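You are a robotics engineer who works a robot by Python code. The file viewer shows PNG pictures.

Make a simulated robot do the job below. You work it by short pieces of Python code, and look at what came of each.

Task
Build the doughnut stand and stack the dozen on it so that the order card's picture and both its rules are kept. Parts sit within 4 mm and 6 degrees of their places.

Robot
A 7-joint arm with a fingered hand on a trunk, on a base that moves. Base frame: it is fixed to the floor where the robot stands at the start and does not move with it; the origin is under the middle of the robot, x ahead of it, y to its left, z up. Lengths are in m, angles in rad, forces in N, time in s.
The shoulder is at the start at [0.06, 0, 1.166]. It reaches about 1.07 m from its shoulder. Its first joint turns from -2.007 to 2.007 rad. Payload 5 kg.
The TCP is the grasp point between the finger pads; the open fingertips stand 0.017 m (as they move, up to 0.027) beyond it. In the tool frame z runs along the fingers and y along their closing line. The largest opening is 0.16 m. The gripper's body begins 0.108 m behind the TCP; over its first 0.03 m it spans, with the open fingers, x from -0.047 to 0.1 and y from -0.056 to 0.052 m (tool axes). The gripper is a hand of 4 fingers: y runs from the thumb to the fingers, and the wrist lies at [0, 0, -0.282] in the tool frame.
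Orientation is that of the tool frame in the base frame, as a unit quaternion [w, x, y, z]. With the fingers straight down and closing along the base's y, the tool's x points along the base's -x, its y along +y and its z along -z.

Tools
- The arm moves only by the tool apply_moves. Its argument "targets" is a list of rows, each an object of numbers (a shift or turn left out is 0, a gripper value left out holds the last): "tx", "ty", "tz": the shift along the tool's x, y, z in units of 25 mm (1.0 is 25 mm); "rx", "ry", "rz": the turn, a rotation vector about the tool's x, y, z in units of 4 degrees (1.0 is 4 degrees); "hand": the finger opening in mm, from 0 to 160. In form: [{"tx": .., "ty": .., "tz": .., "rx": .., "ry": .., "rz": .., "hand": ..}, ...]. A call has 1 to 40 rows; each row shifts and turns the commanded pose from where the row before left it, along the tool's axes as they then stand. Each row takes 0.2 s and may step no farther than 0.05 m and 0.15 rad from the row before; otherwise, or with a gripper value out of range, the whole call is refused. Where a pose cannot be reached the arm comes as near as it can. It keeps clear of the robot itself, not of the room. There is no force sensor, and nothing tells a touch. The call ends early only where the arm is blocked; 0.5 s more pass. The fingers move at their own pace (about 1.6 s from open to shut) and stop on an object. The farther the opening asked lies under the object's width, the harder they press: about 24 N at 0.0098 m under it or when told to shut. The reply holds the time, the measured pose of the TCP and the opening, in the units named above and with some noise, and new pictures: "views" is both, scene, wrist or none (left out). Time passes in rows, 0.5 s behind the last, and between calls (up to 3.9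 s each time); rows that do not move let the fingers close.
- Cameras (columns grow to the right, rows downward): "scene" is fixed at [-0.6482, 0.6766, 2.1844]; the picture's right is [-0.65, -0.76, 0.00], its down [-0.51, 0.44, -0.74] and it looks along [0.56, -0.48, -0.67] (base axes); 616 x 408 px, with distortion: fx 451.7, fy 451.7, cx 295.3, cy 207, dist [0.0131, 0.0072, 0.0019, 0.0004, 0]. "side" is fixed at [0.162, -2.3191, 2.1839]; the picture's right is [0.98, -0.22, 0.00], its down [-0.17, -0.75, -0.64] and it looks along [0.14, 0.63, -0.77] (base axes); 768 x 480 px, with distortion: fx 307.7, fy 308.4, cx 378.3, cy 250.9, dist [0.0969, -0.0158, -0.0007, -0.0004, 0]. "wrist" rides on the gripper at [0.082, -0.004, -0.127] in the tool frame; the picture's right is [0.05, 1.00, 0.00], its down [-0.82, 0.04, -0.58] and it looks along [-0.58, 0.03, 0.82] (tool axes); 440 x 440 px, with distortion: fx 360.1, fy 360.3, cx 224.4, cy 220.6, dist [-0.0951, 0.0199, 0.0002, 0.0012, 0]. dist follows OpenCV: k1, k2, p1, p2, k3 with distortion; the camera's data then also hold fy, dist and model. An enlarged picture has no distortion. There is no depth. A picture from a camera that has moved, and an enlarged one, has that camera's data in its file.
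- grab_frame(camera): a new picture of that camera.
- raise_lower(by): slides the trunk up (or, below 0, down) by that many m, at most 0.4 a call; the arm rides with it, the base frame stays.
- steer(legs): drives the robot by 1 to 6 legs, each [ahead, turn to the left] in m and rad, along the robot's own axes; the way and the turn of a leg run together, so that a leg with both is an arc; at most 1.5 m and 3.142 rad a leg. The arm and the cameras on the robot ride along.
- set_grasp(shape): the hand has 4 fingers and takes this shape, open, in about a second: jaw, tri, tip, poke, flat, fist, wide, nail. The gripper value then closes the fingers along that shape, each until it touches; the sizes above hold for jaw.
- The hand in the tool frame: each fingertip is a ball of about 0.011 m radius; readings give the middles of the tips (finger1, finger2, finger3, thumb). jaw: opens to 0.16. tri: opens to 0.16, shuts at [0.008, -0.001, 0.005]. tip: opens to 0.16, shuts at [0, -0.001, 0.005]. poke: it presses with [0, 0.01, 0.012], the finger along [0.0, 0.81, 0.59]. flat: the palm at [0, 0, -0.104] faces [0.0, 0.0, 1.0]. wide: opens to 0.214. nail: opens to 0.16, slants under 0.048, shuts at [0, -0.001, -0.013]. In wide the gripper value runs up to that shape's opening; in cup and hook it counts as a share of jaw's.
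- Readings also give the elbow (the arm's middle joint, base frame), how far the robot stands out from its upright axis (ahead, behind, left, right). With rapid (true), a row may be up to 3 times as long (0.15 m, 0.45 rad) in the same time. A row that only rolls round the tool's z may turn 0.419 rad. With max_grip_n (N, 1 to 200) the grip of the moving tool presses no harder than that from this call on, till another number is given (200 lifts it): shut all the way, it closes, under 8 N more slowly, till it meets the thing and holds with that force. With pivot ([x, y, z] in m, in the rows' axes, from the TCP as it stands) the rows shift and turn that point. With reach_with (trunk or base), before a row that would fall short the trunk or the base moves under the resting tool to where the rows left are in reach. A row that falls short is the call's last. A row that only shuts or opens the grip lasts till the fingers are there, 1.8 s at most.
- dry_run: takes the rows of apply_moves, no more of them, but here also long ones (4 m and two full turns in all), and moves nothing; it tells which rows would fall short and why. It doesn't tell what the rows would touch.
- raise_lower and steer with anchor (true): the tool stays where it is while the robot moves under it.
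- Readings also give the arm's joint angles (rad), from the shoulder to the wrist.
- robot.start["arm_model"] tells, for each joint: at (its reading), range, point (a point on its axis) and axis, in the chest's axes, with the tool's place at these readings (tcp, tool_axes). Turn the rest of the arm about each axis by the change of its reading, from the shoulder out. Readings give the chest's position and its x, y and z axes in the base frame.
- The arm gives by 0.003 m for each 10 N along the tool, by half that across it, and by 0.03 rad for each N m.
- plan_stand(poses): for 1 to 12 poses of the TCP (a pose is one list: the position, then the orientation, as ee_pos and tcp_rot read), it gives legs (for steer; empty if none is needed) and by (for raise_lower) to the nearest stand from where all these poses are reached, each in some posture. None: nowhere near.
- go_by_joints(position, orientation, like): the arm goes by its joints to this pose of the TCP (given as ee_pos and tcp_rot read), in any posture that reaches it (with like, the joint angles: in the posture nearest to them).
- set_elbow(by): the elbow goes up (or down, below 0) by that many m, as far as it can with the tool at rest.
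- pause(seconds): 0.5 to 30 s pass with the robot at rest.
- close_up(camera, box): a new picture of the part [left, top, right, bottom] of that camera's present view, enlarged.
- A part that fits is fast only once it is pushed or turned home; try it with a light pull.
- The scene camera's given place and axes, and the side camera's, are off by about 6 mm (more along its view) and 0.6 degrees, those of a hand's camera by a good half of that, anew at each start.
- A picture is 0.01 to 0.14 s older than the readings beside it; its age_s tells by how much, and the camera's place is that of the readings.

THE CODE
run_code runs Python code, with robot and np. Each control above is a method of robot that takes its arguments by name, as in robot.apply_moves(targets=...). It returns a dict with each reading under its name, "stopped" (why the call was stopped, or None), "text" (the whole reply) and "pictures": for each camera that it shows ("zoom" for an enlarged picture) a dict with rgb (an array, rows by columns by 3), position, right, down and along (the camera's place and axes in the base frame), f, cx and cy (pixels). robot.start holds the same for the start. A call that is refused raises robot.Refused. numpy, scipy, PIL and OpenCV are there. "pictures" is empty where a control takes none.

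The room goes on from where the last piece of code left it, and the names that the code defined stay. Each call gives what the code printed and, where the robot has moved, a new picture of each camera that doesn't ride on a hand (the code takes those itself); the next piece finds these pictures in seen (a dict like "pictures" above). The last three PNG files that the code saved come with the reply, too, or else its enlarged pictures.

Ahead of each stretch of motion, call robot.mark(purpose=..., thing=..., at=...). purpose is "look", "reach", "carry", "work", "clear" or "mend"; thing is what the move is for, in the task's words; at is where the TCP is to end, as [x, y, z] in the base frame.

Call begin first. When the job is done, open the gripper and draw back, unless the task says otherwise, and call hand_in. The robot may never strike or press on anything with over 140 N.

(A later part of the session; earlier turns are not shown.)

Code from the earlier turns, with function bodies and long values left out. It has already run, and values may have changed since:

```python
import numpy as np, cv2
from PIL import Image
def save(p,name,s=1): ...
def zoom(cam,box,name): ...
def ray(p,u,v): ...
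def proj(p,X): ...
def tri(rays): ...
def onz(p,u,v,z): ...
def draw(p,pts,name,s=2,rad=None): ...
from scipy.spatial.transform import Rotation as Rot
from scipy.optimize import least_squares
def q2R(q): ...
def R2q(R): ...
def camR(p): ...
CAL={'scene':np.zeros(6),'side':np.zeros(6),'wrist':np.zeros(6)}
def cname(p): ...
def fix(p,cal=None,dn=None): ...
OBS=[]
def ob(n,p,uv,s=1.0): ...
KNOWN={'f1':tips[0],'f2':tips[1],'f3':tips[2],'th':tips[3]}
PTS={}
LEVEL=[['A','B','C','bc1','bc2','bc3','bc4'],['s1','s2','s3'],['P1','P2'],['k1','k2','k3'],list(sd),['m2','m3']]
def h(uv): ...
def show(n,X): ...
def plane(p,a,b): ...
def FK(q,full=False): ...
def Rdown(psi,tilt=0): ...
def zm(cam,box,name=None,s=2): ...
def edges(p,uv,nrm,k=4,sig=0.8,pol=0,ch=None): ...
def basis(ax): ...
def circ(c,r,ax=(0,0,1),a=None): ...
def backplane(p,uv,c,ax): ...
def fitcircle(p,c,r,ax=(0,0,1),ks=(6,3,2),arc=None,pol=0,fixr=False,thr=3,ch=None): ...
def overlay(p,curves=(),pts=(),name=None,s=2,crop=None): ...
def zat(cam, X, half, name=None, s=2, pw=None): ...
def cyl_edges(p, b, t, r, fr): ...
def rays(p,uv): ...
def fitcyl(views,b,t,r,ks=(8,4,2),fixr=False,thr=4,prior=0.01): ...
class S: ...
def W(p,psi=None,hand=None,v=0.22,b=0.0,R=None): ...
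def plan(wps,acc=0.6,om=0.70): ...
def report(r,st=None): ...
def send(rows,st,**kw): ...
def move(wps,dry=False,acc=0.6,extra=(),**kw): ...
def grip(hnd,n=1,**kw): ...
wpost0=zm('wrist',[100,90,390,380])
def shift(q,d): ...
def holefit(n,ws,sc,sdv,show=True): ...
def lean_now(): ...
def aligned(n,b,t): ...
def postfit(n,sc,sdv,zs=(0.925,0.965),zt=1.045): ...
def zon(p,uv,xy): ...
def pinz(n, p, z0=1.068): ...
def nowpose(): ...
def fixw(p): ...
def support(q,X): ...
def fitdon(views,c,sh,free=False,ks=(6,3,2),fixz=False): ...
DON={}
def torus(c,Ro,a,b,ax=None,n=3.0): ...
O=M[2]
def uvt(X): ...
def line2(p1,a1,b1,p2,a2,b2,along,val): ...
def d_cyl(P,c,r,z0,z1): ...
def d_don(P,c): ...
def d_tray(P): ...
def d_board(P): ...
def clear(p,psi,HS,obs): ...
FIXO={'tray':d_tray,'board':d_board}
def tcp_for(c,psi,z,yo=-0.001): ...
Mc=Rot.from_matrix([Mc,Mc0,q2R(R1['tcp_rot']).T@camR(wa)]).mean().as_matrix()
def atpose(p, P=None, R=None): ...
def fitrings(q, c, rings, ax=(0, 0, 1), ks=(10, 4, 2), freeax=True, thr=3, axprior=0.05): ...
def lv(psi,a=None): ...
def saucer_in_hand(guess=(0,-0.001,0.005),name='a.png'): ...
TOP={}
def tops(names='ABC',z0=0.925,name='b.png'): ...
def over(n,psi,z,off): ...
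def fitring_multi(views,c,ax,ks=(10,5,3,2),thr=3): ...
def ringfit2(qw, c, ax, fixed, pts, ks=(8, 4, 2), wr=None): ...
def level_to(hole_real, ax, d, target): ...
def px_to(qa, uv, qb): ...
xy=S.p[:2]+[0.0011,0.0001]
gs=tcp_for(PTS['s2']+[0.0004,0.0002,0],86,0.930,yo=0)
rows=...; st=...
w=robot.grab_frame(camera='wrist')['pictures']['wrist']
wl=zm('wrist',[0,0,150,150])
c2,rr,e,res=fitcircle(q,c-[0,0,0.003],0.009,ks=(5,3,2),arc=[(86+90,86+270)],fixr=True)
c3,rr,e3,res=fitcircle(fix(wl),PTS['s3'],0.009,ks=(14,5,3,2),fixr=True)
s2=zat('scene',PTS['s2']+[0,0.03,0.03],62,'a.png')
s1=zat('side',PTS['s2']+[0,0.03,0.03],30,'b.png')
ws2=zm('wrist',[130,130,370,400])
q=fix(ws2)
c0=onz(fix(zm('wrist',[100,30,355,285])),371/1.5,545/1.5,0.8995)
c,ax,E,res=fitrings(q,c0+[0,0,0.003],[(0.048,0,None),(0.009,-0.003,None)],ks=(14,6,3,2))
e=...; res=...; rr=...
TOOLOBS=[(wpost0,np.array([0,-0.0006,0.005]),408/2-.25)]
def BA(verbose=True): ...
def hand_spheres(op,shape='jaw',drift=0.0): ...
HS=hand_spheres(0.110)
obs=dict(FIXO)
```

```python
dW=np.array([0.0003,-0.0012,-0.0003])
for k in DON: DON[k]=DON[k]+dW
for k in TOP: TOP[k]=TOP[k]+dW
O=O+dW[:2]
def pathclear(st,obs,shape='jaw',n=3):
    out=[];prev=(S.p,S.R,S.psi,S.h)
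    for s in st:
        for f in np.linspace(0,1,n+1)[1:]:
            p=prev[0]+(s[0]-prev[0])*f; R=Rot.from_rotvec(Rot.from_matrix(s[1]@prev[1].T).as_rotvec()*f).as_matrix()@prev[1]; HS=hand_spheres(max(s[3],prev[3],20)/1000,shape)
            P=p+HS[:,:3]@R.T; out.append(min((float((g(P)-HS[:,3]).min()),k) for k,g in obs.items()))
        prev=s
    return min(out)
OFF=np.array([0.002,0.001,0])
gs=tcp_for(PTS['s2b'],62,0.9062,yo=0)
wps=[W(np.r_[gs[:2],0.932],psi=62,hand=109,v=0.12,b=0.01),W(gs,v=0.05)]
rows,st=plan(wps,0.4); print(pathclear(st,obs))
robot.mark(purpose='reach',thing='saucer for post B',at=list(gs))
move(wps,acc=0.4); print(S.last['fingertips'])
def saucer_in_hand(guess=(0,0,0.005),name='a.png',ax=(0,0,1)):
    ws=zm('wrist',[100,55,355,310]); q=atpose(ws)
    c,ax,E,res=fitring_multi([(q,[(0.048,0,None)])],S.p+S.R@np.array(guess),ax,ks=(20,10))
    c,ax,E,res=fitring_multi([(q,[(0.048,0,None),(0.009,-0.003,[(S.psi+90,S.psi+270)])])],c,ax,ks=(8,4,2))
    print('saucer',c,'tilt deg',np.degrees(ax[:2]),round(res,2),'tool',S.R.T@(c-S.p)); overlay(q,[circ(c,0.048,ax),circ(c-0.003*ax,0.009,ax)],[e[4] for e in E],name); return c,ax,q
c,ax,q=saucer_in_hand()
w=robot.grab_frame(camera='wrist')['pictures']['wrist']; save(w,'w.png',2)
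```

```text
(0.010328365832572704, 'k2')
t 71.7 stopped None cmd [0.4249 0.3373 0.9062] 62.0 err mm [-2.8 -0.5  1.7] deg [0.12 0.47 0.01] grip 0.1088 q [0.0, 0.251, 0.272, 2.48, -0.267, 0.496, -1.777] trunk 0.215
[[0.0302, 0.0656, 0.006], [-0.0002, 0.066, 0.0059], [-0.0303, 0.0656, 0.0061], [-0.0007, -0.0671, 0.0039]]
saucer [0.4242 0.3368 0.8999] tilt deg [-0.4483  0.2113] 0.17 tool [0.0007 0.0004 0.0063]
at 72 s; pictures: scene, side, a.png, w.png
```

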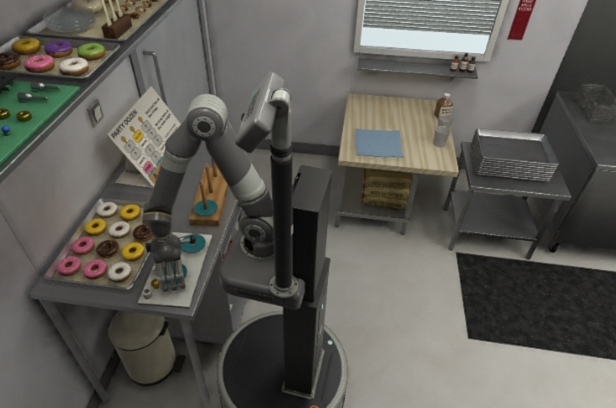

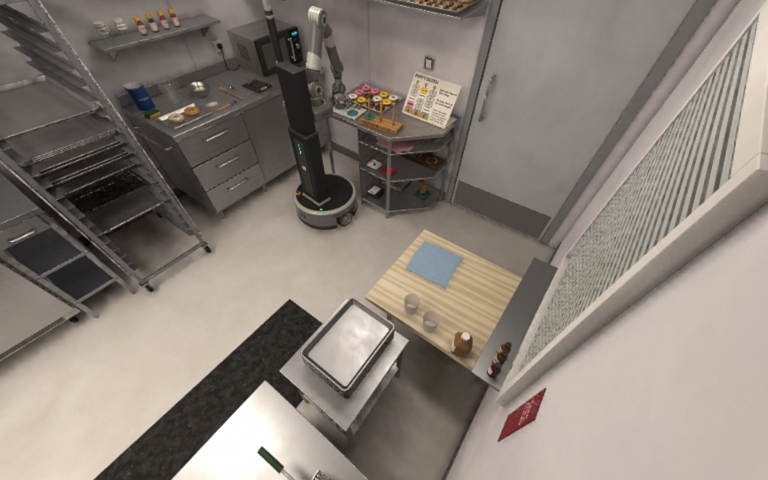

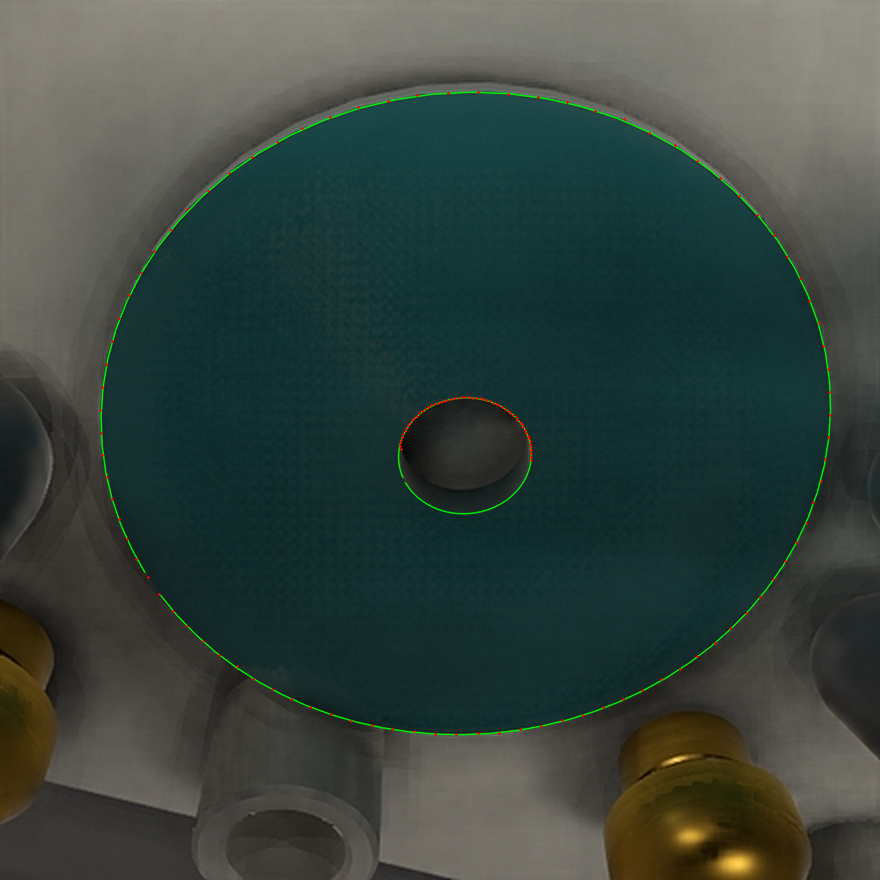

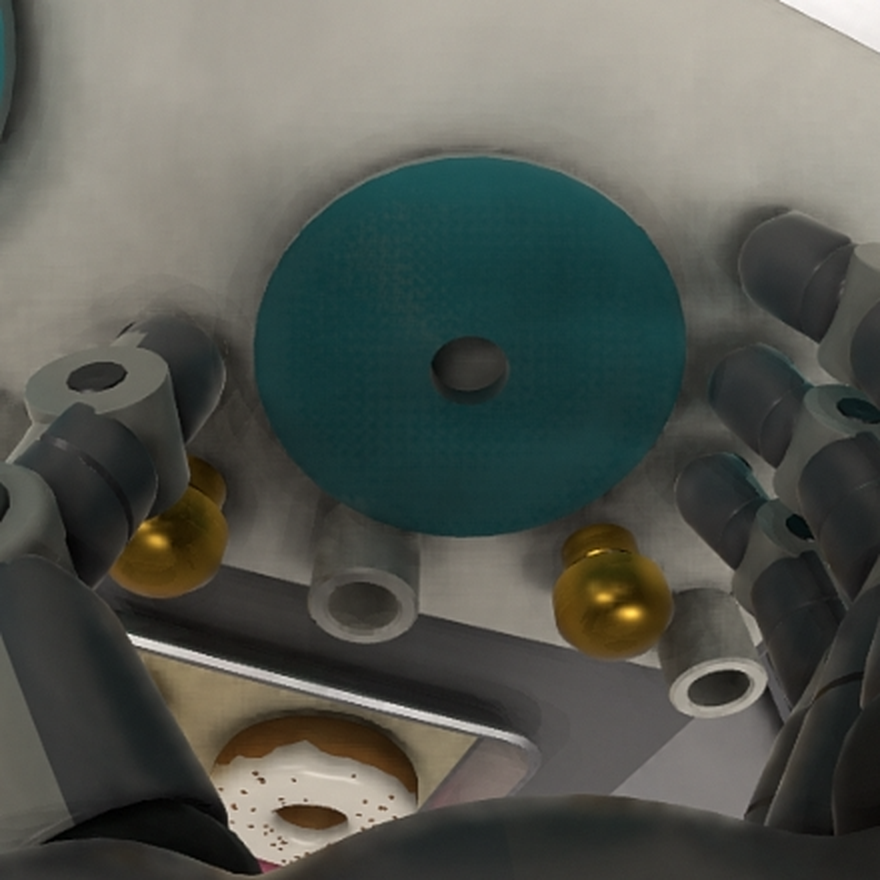

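```python
grip(86,max_grip_n=8)
c,ax,q=saucer_in_hand()
w=robot.grab_frame(camera='wrist')['pictures']['wrist']; save(w,'w.png',2)
```

```text
t 72.6 stopped None cmd [0.4249 0.3373 0.9062] 62.0 err mm [-2.9 -0.1  2.1] deg [0.08 0.31 0.1 ] grip 0.0959 q [-0.005, 0.25, 0.271, 2.478, -0.272, 0.497, -1.77] trunk 0.215
tips [[0.0299, 0.0577, 0.0055], [0.0001, 0.0597, 0.0059], [-0.0297, 0.0582, 0.0052], [-0.0002, -0.0573, 0.0043]]
saucer [0.4235 0.3368 0.8995] tilt deg [-0.434   0.1457] 0.17 tool [0.001  0.001  0.0067]
at 73 s; pictures: scene, side, a.png, w.png
```

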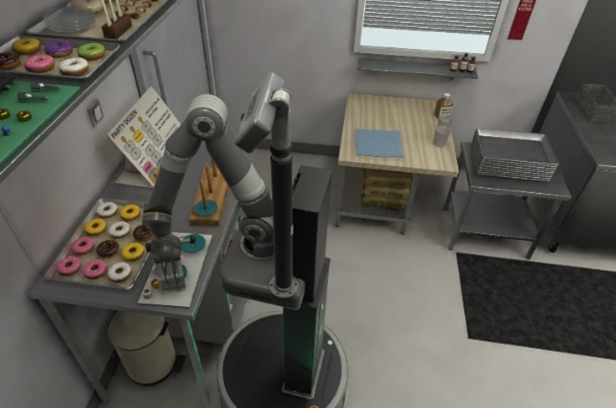

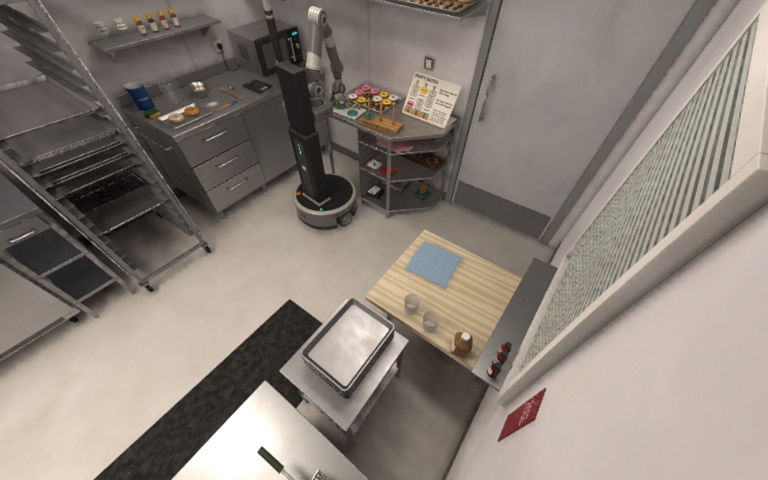

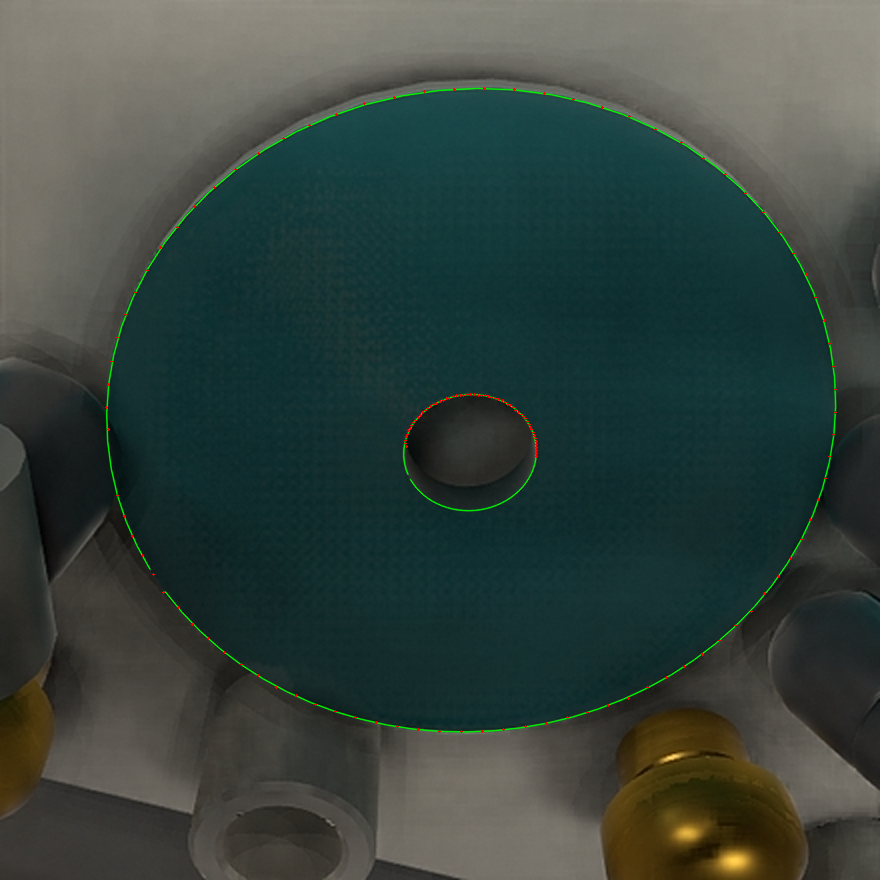

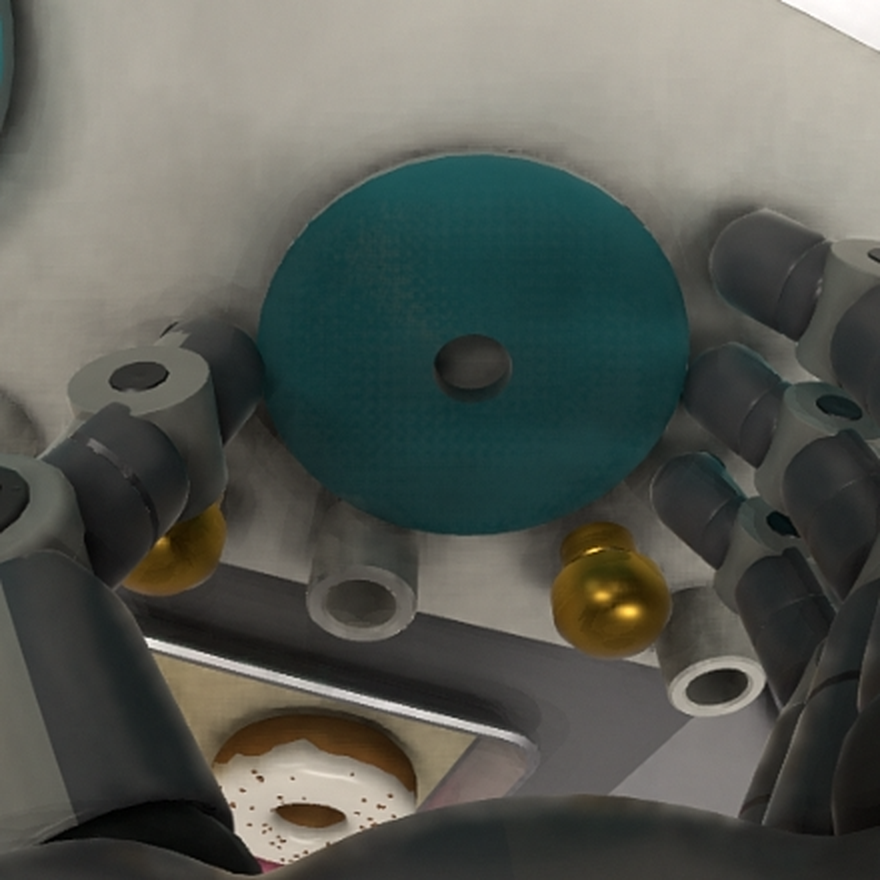

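```python
robot.mark(purpose='carry',thing='saucer for post B',at=[TOP['B'][0],TOP['B'][1],0.97])
move([W(S.p+[-0.001,-0.001,0.006],v=0.012,b=0.002),W(S.p+[-0.004,-0.004,0.035],v=0.06)],acc=0.3); print(S.last['fingertips'])
c,ax,q=saucer_in_hand()
w=robot.grab_frame(camera='wrist')['pictures']['wrist']; save(w,'w.png',2)
```

```text
t 74.1 stopped None cmd [0.4209 0.3333 0.9412] 62.0 err mm [-1.8 -0.8  0.1] deg [0.  0.  0.1] grip 0.0848 q [0.023, 0.138, 0.298, 2.485, -0.239, 0.613, -1.857] trunk 0.215
[[0.0299, 0.0521, 0.0064], [-0.0005, 0.0569, 0.0065], [-0.031, 0.0507, 0.0062], [0.0007, -0.0556, 0.0042]]
saucer [0.4189 0.3331 0.9339] tilt deg [-0.291  -0.2452] 0.14 tool [0.0011 0.0016 0.0073]
at 74 s; pictures: scene, side, a.png, w.png
```

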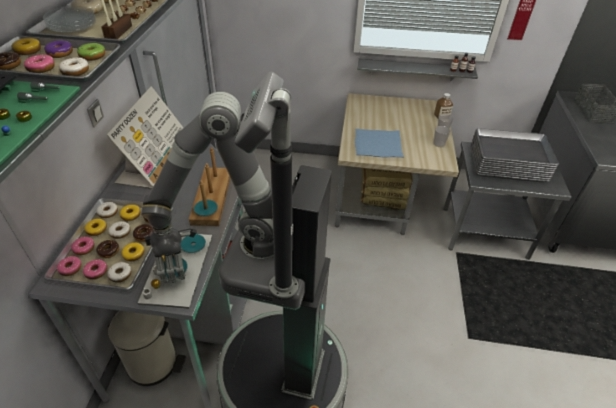

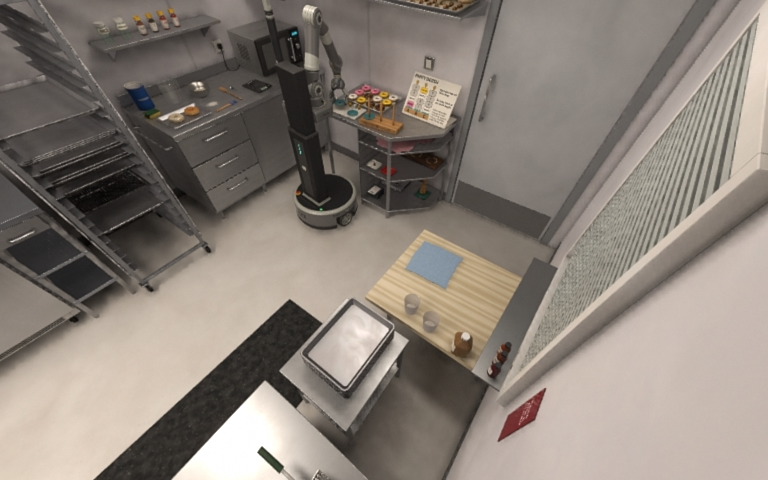

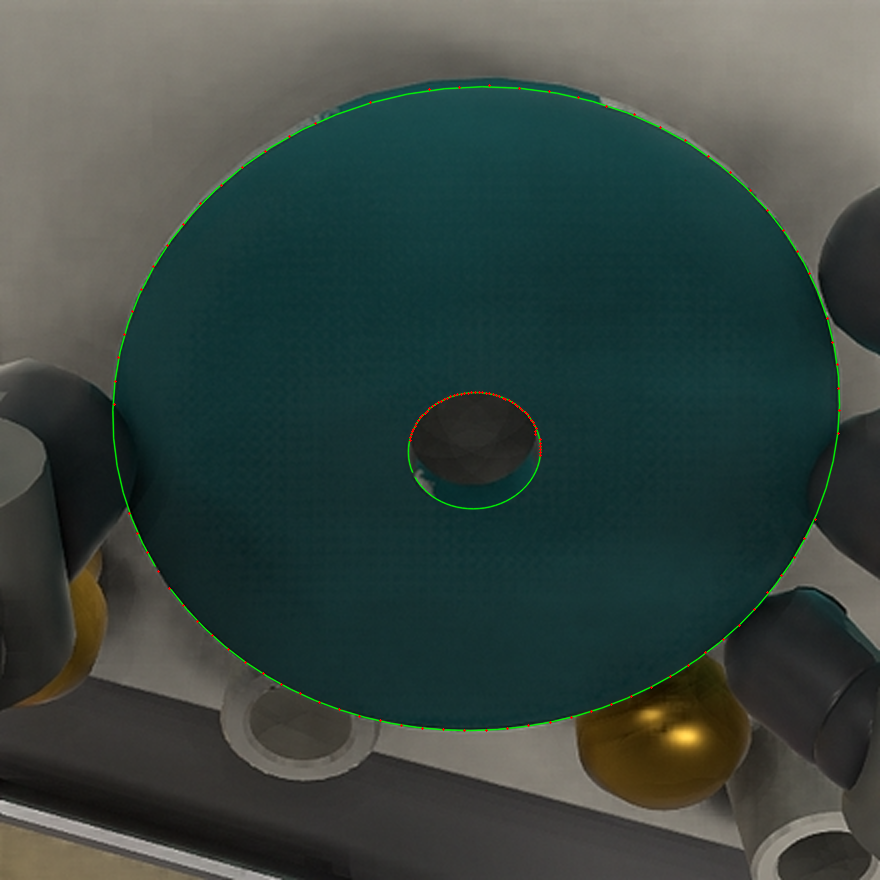

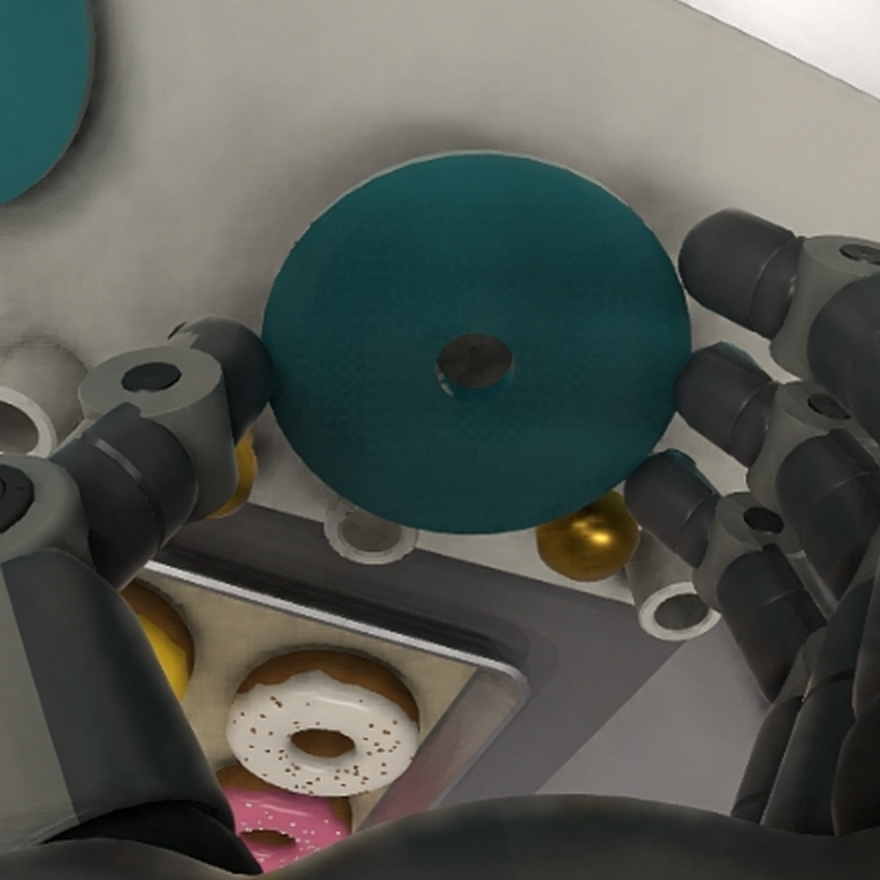

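```python
def over(n,psi,z,off): return np.r_[(TOP[n]+OFF-Rdown(psi)@np.array(off))[:2],z]
tp=over('B',-5,1.092,(0.0011,0.0016,0))
move([W([0.47,0.28,1.06],psi=45,v=0.2,b=0.05),W(np.r_[tp[:2]+[-0.14,0.15],1.117],psi=22,b=0.05),W(np.r_[tp[:2],1.117],psi=-5,b=0.018),W(tp,v=0.05)],acc=0.4)
print(S.last['fingertips'])
w=robot.grab_frame(camera='wrist')['pictures']['wrist']; save(w,'w.png',2)
c,ax,q=saucer_in_hand((0.001,0.0016,0.0073))
s2=zat('scene',S.p-[0,0,0.02],45); s1=zat('side',S.p-[0,0,0.02],22)
cv=[circ(c,0.048,ax),circ(np.r_[TOP['B'][:2],1.068],0.0035)]
Image.fromarray(np.hstack([overlay(fix(s2),cv,s=2,crop=(c,330)),overlay(fix(s1),cv,s=1.3,crop=(c,330))])).save('b.png')
```

```text
t 77.7 stopped None cmd [ 0.7031 -0.0012  1.092 ] -5.0 err mm [-2.1 -3.  -1.1] deg [ 0.23 -0.01  0.07] grip 0.0856 q [0.562, 0.255, -0.269, 1.838, -0.265, 1.246, -2.08] trunk 0.215
[[0.0298, 0.0527, 0.0056], [-0.0002, 0.0544, 0.006], [-0.0301, 0.053, 0.0059], [0.0007, -0.0556, 0.0042]]
saucer [0.7015 0.0023 1.0833] tilt deg [-2.6732  1.013 ] 0.26 tool [0.0019 0.0034 0.0087]
at 78 s; pictures: scene, side, w.png, a.png, b.png
```

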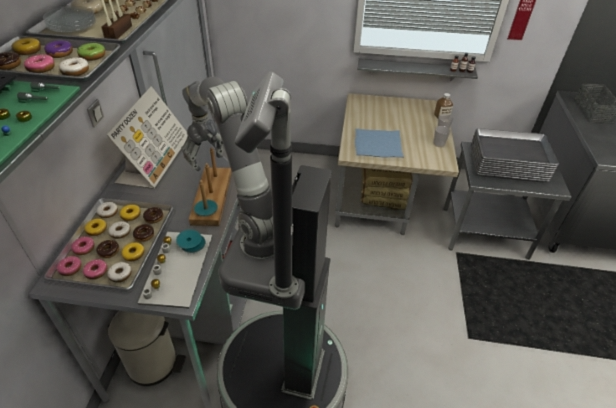

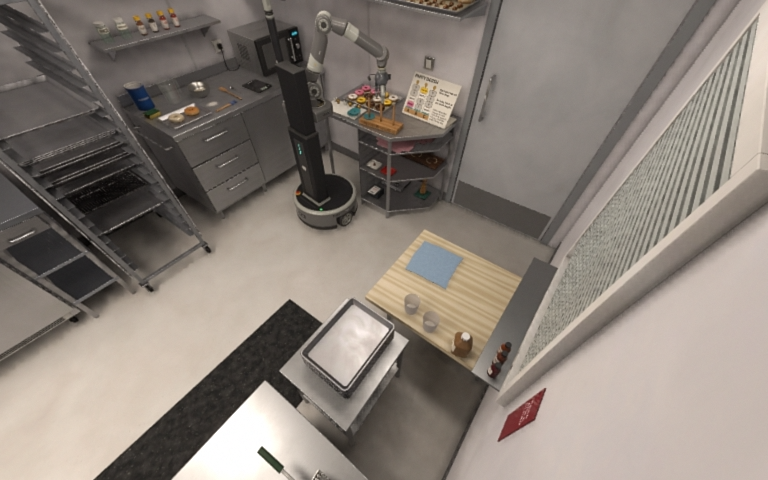

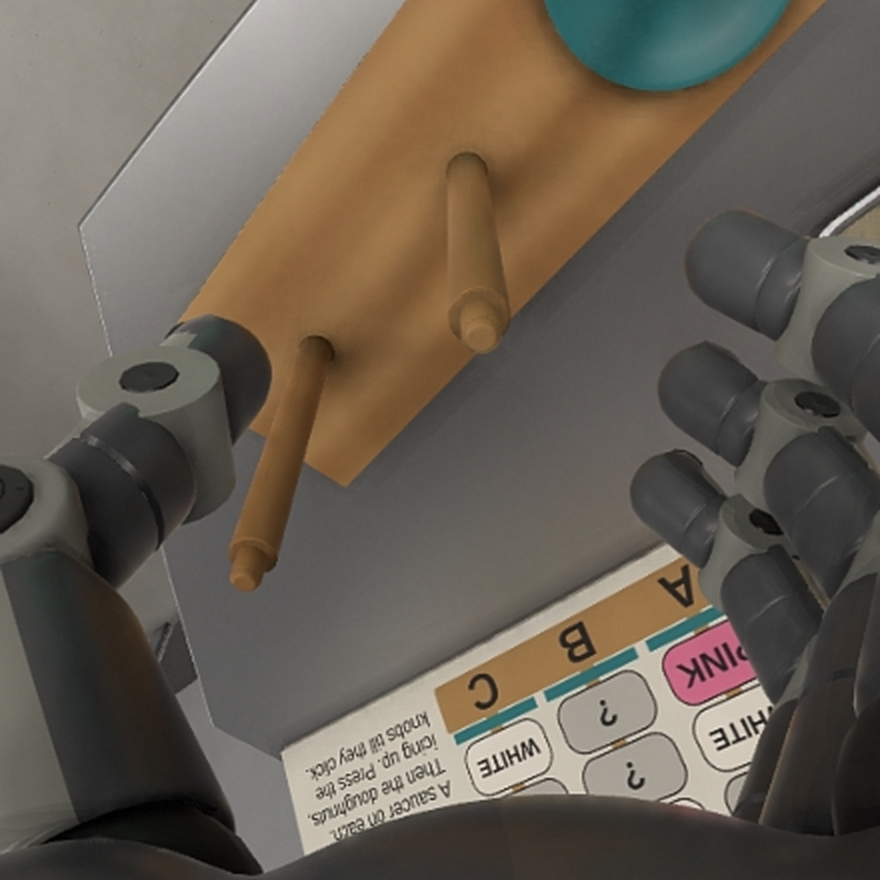

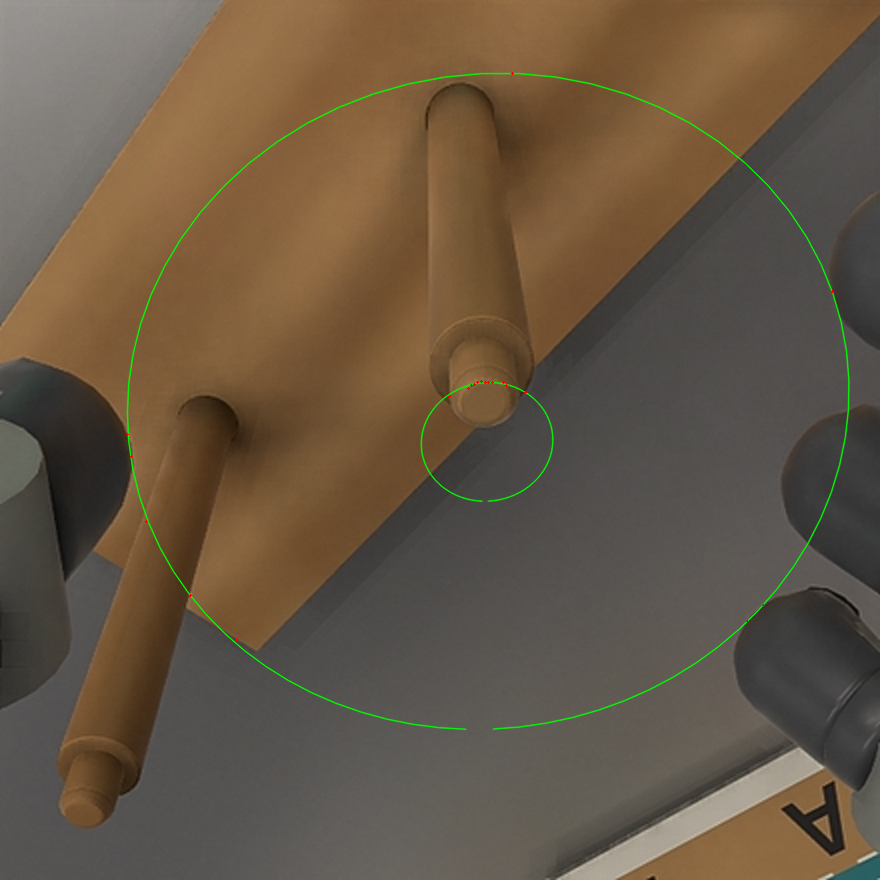

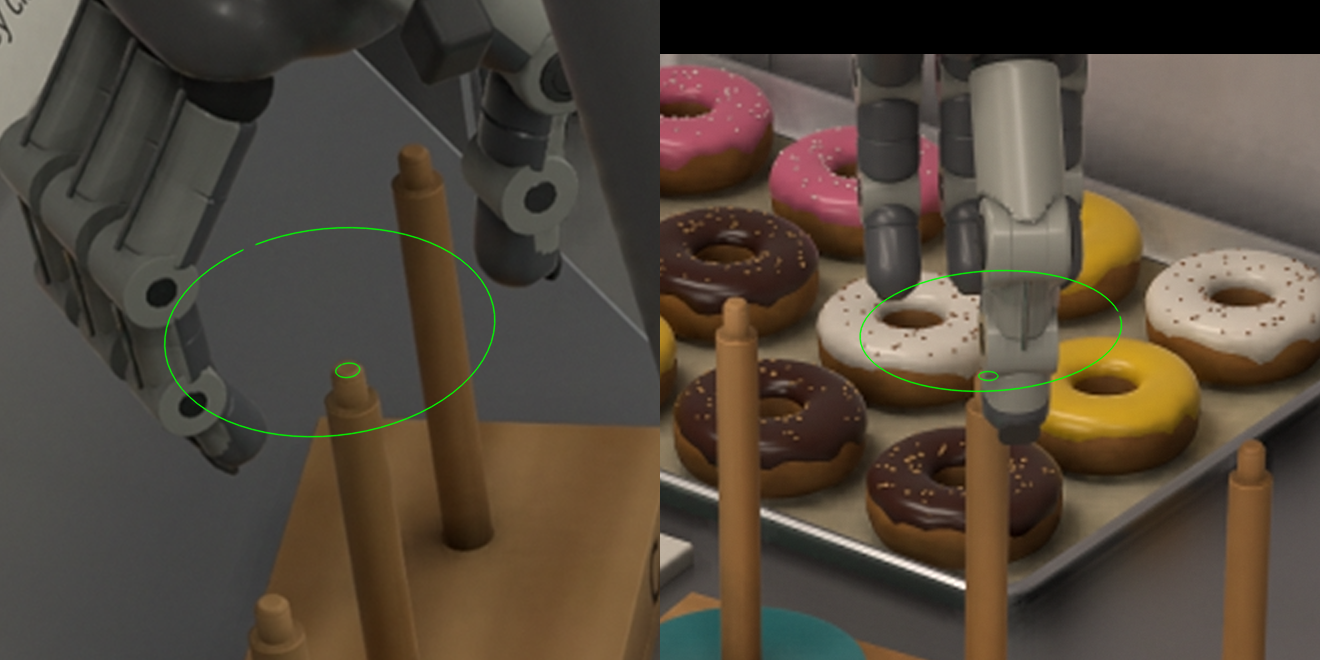

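```python
sA=zat('scene',PTS['s3']+[0,0.03,0.0],45,'a.png'); sB=zat('side',PTS['s3']+[0,0.03,0.0],22,'b.png'); sC=zat('scene',PTS['s3']+[0.05,0.1,0.0],110,'c.png')
```

```text
at 78 s; pictures: a.png, b.png, c.png
```

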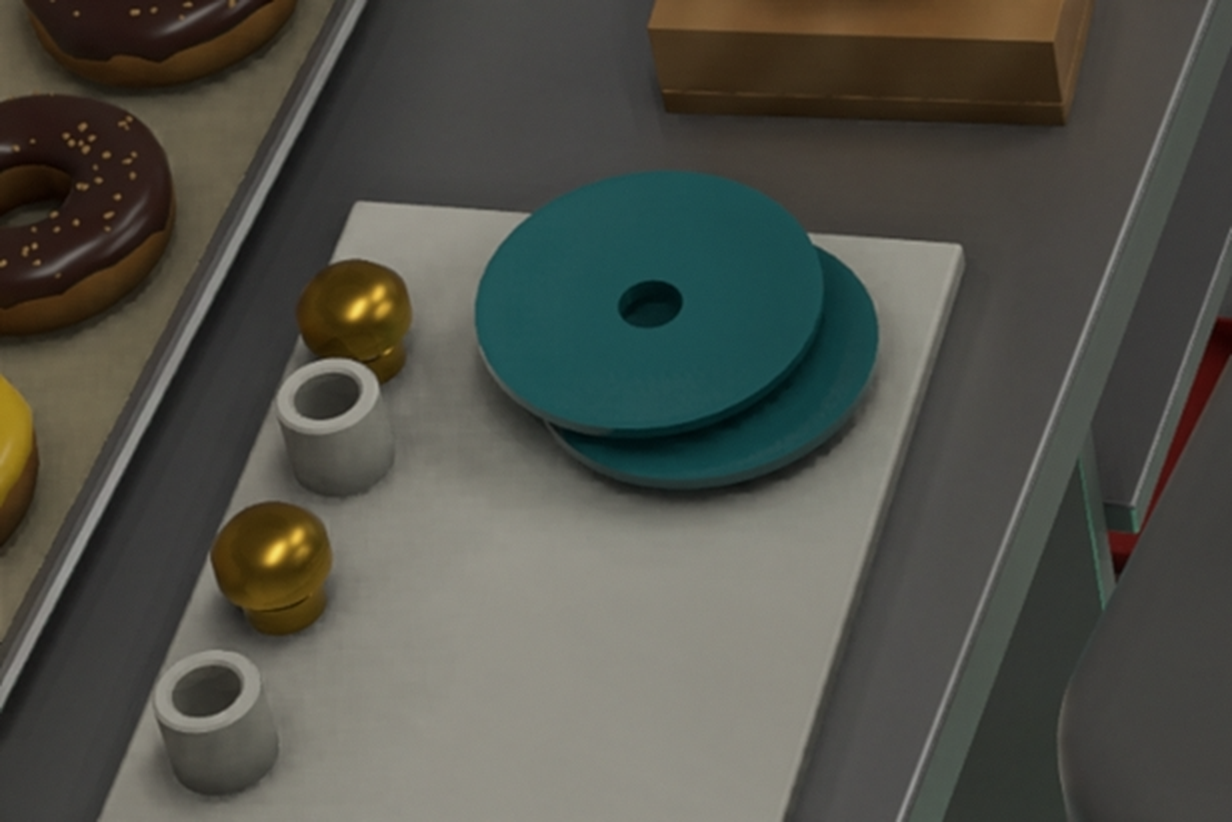

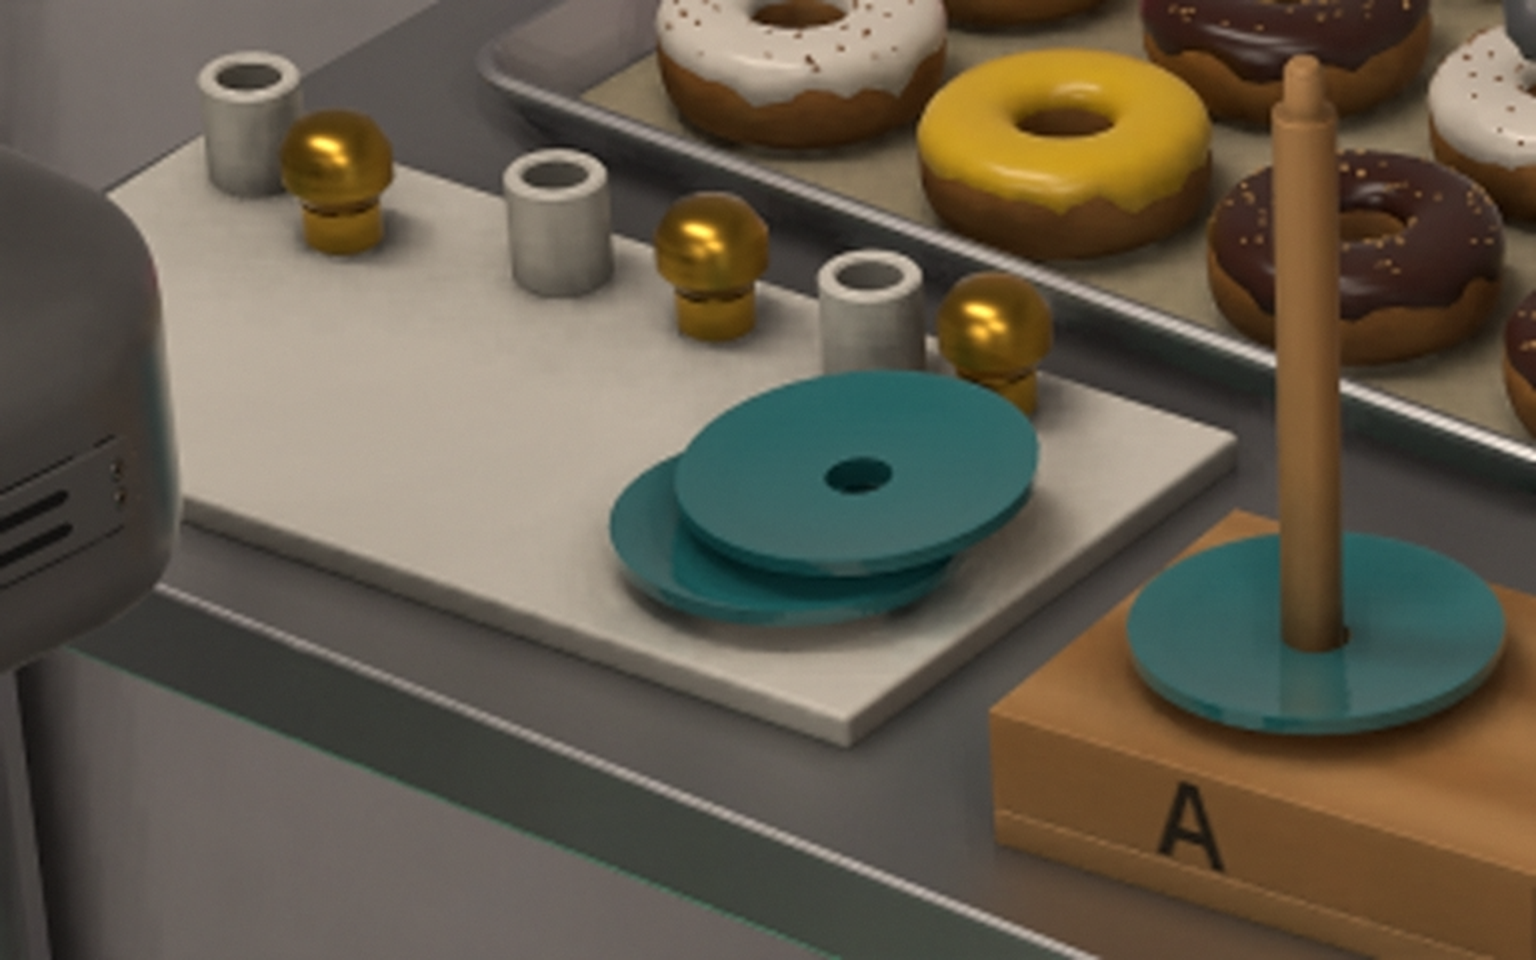

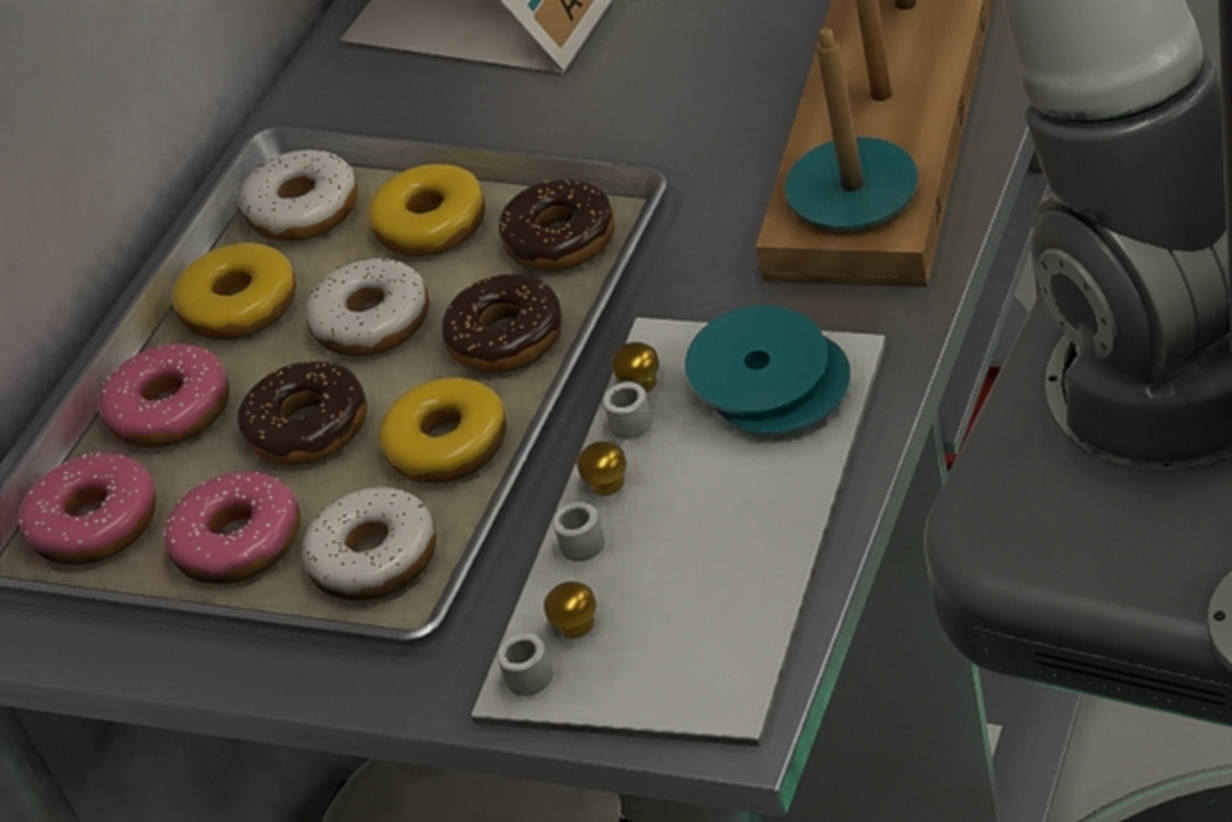

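```python
qA,qB=fix(sA),fix(sB)
hc=tri([ray(qA,*h((650,304))),ray(qB,*h((858,475)))]); print(hc)
cT,axT,E,res=fitring_multi([(qA,[(0.048,0,None),(0.009,-0.003,None)]),(qB,[(0.048,0,None),(0.009,-0.003,None)])],hc[0]+[0,0,0.003],[-0.08,-0.05,1],ks=(10,6,3,2))
print('top',cT,np.degrees(axT[:2]),res)
cL,axL,E2,res=fitring_multi([(qA,[(0.048,0,[(130,300)])]),(qB,[(0.048,0,[(130,290)])])],np.r_[PTS['s3'][:2],0.9015],[0,0,1],ks=(8,4,2))
print('low',cL,np.degrees(axL[:2]),res)
pa=zat('scene',PTS['A'],45); pb=zat('side',PTS['A'],22)
cA,axA,E3,res=fitring_multi([(fix(pa),[(0.048,0,None)]),(fix(pb),[(0.048,0,None)])],PTS['A']+[0,0,0.011],[0,0,1],ks=(6,3,2)); print('on A',cA-PTS['A'],np.degrees(axA[:2]),res)
cv=[circ(cT,0.048,axT),circ(cT-0.003*axT,0.009,axT),circ(cL,0.048,axL),circ(cT-0.004*axT,0.048,axT,np.radians(np.arange(150,300,3.)))]
overlay(qA,cv,name='a.png');overlay(qB,cv,name='b.png')
```

```text
(array([0.5256, 0.212 , 0.9093]), [0.0003, 0.0003])
top [0.5256 0.2118 0.9122] [-3.7298 -1.018 ] 0.32831585324275236
low [0.5053 0.2073 0.9025] [-3.2173  0.4027] 0.23023022469524462
on A [0.0013 0.0002 0.0109] [0.0207 0.0824] 0.20543230681036195
at 78 s; pictures: a.png, b.png
```

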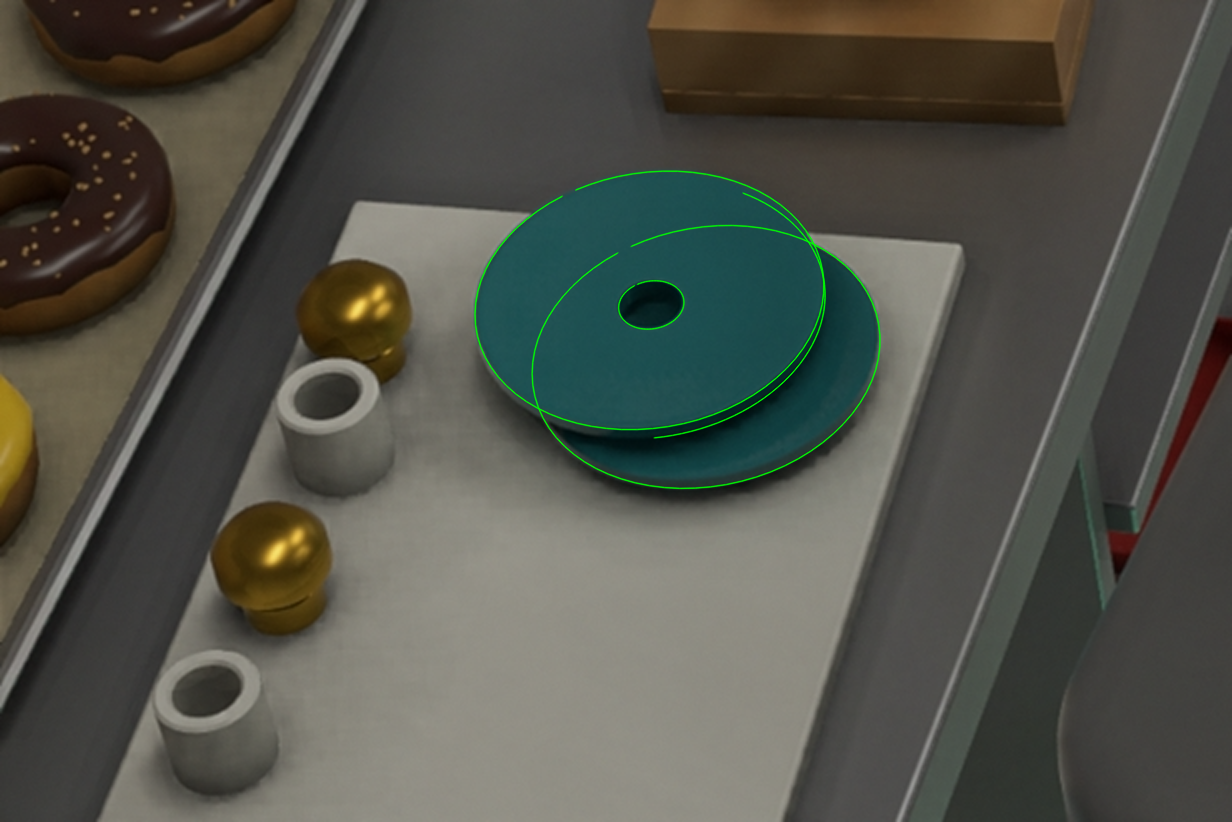

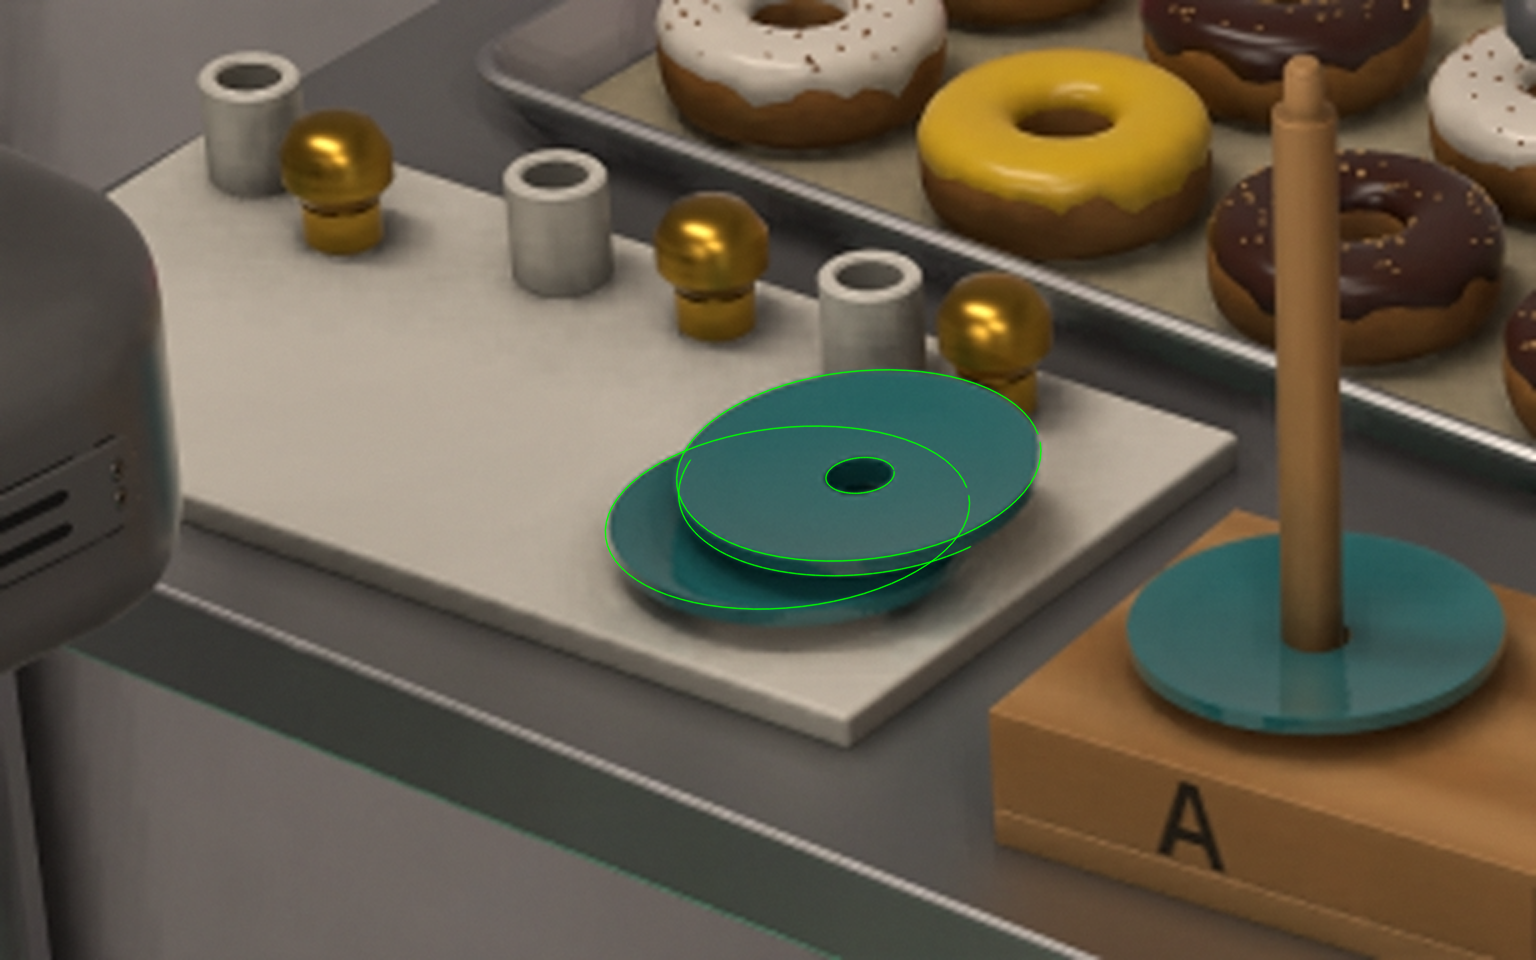

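```python
def d_knob(P,c): return np.minimum(np.linalg.norm(P-c,axis=1)-0.0155,d_cyl(P,c,0.011,0.89,0.905))
for k in '123':
    FIXO['k'+k]=lambda P,k=k:d_knob(P,PTS['k'+k]); FIXO['cup'+k]=lambda P,k=k:d_cyl(P,PTS['u'+k],0.0137,0.89,0.918)
FIXO['sauA']=lambda P:d_cyl(P,PTS['A'],0.049,0.917,0.928)
for psi in range(28,48,3):
    print(psi,[(round(a*1e3),b) for a,b in [clear(np.r_[cT[:2],0.914],psi,hand_spheres(0.11 if d==0 else 0.09,'tip',d),FIXO) for d in (0,0.3,0.6,1)]])
PSI=37; gs=tcp_for(cT,PSI,0.945,yo=0)
robot.mark(purpose='mend',thing='saucer for post B',at=[gs[0],gs[1],0.914])
r=robot.set_grasp(shape='tip'); S.h=160.; report(r)
wps=[W(S.p+[-0.03,0.03,0.018],hand=140,b=0.02),W([0.57,0.135,1.11],psi=22,hand=110,b=0.04),W(np.r_[gs[:2],1.0],psi=PSI,b=0.03),W(gs,v=0.08)]
rows,st=plan(wps,0.5); print(pathclear(st,FIXO,'tip'))
move(wps,acc=0.5); print(S.last['fingertips'])
w=robot.grab_frame(camera='wrist')['pictures']['wrist']; save(w,'w.png',2)
c,ax,q=saucer_in_hand(S.R.T@(cT+OFF-S.p),ax=axT)
```

```text
28 [(-7, 'k2'), (-9, 'k2'), (-6, 'k2'), (4, 'k2')]
31 [(-2, 'k2'), (-4, 'k2'), (-2, 'k2'), (5, 'k2')]
34 [(4, 'k2'), (1, 'k2'), (2, 'k2'), (7, 'k2')]
37 [(10, 'k2'), (7, 'k2'), (6, 'k2'), (10, 'k2')]
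40 [(16, 'k2'), (12, 'k2'), (12, 'k2'), (14, 'k2')]
43 [(21, 'board'), (18, 'k2'), (17, 'k2'), (18, 'k2')]
46 [(21, 'board'), (24, 'k2'), (22, 'k2'), (22, 'k2')]
t 78.6 stopped None cmd [ 0.7031 -0.0012  1.092 ] -5.0 err mm [-2.2 -2.8 -0.6] deg [ 0.23 -0.01  0.07] grip 0.1585 q [0.562, 0.255, -0.269, 1.838, -0.265, 1.246, -2.08] trunk 0.215
(0.013555792675452582, 'postA')
t 81.7 stopped None cmd [0.5276 0.2128 0.945 ] 37.0 err mm [-2.6 -1.8 -2.5] deg [-0.18  0.18  0.09] grip 0.1103 q [0.229, 0.159, 0.003, 2.442, -0.164, 0.63, -1.993] trunk 0.215
[[0.0298, 0.1247, -0.0145], [0.0002, 0.0658, 0.006], [-0.0298, 0.1251, -0.0151], [0.0001, -0.0684, 0.0045]]
saucer [0.5268 0.2132 0.9139] tilt deg [-3.9624 -1.1536] 0.2 tool [0.0004 0.0008 0.0311]
at 82 s; pictures: scene, side, w.png, a.png
```

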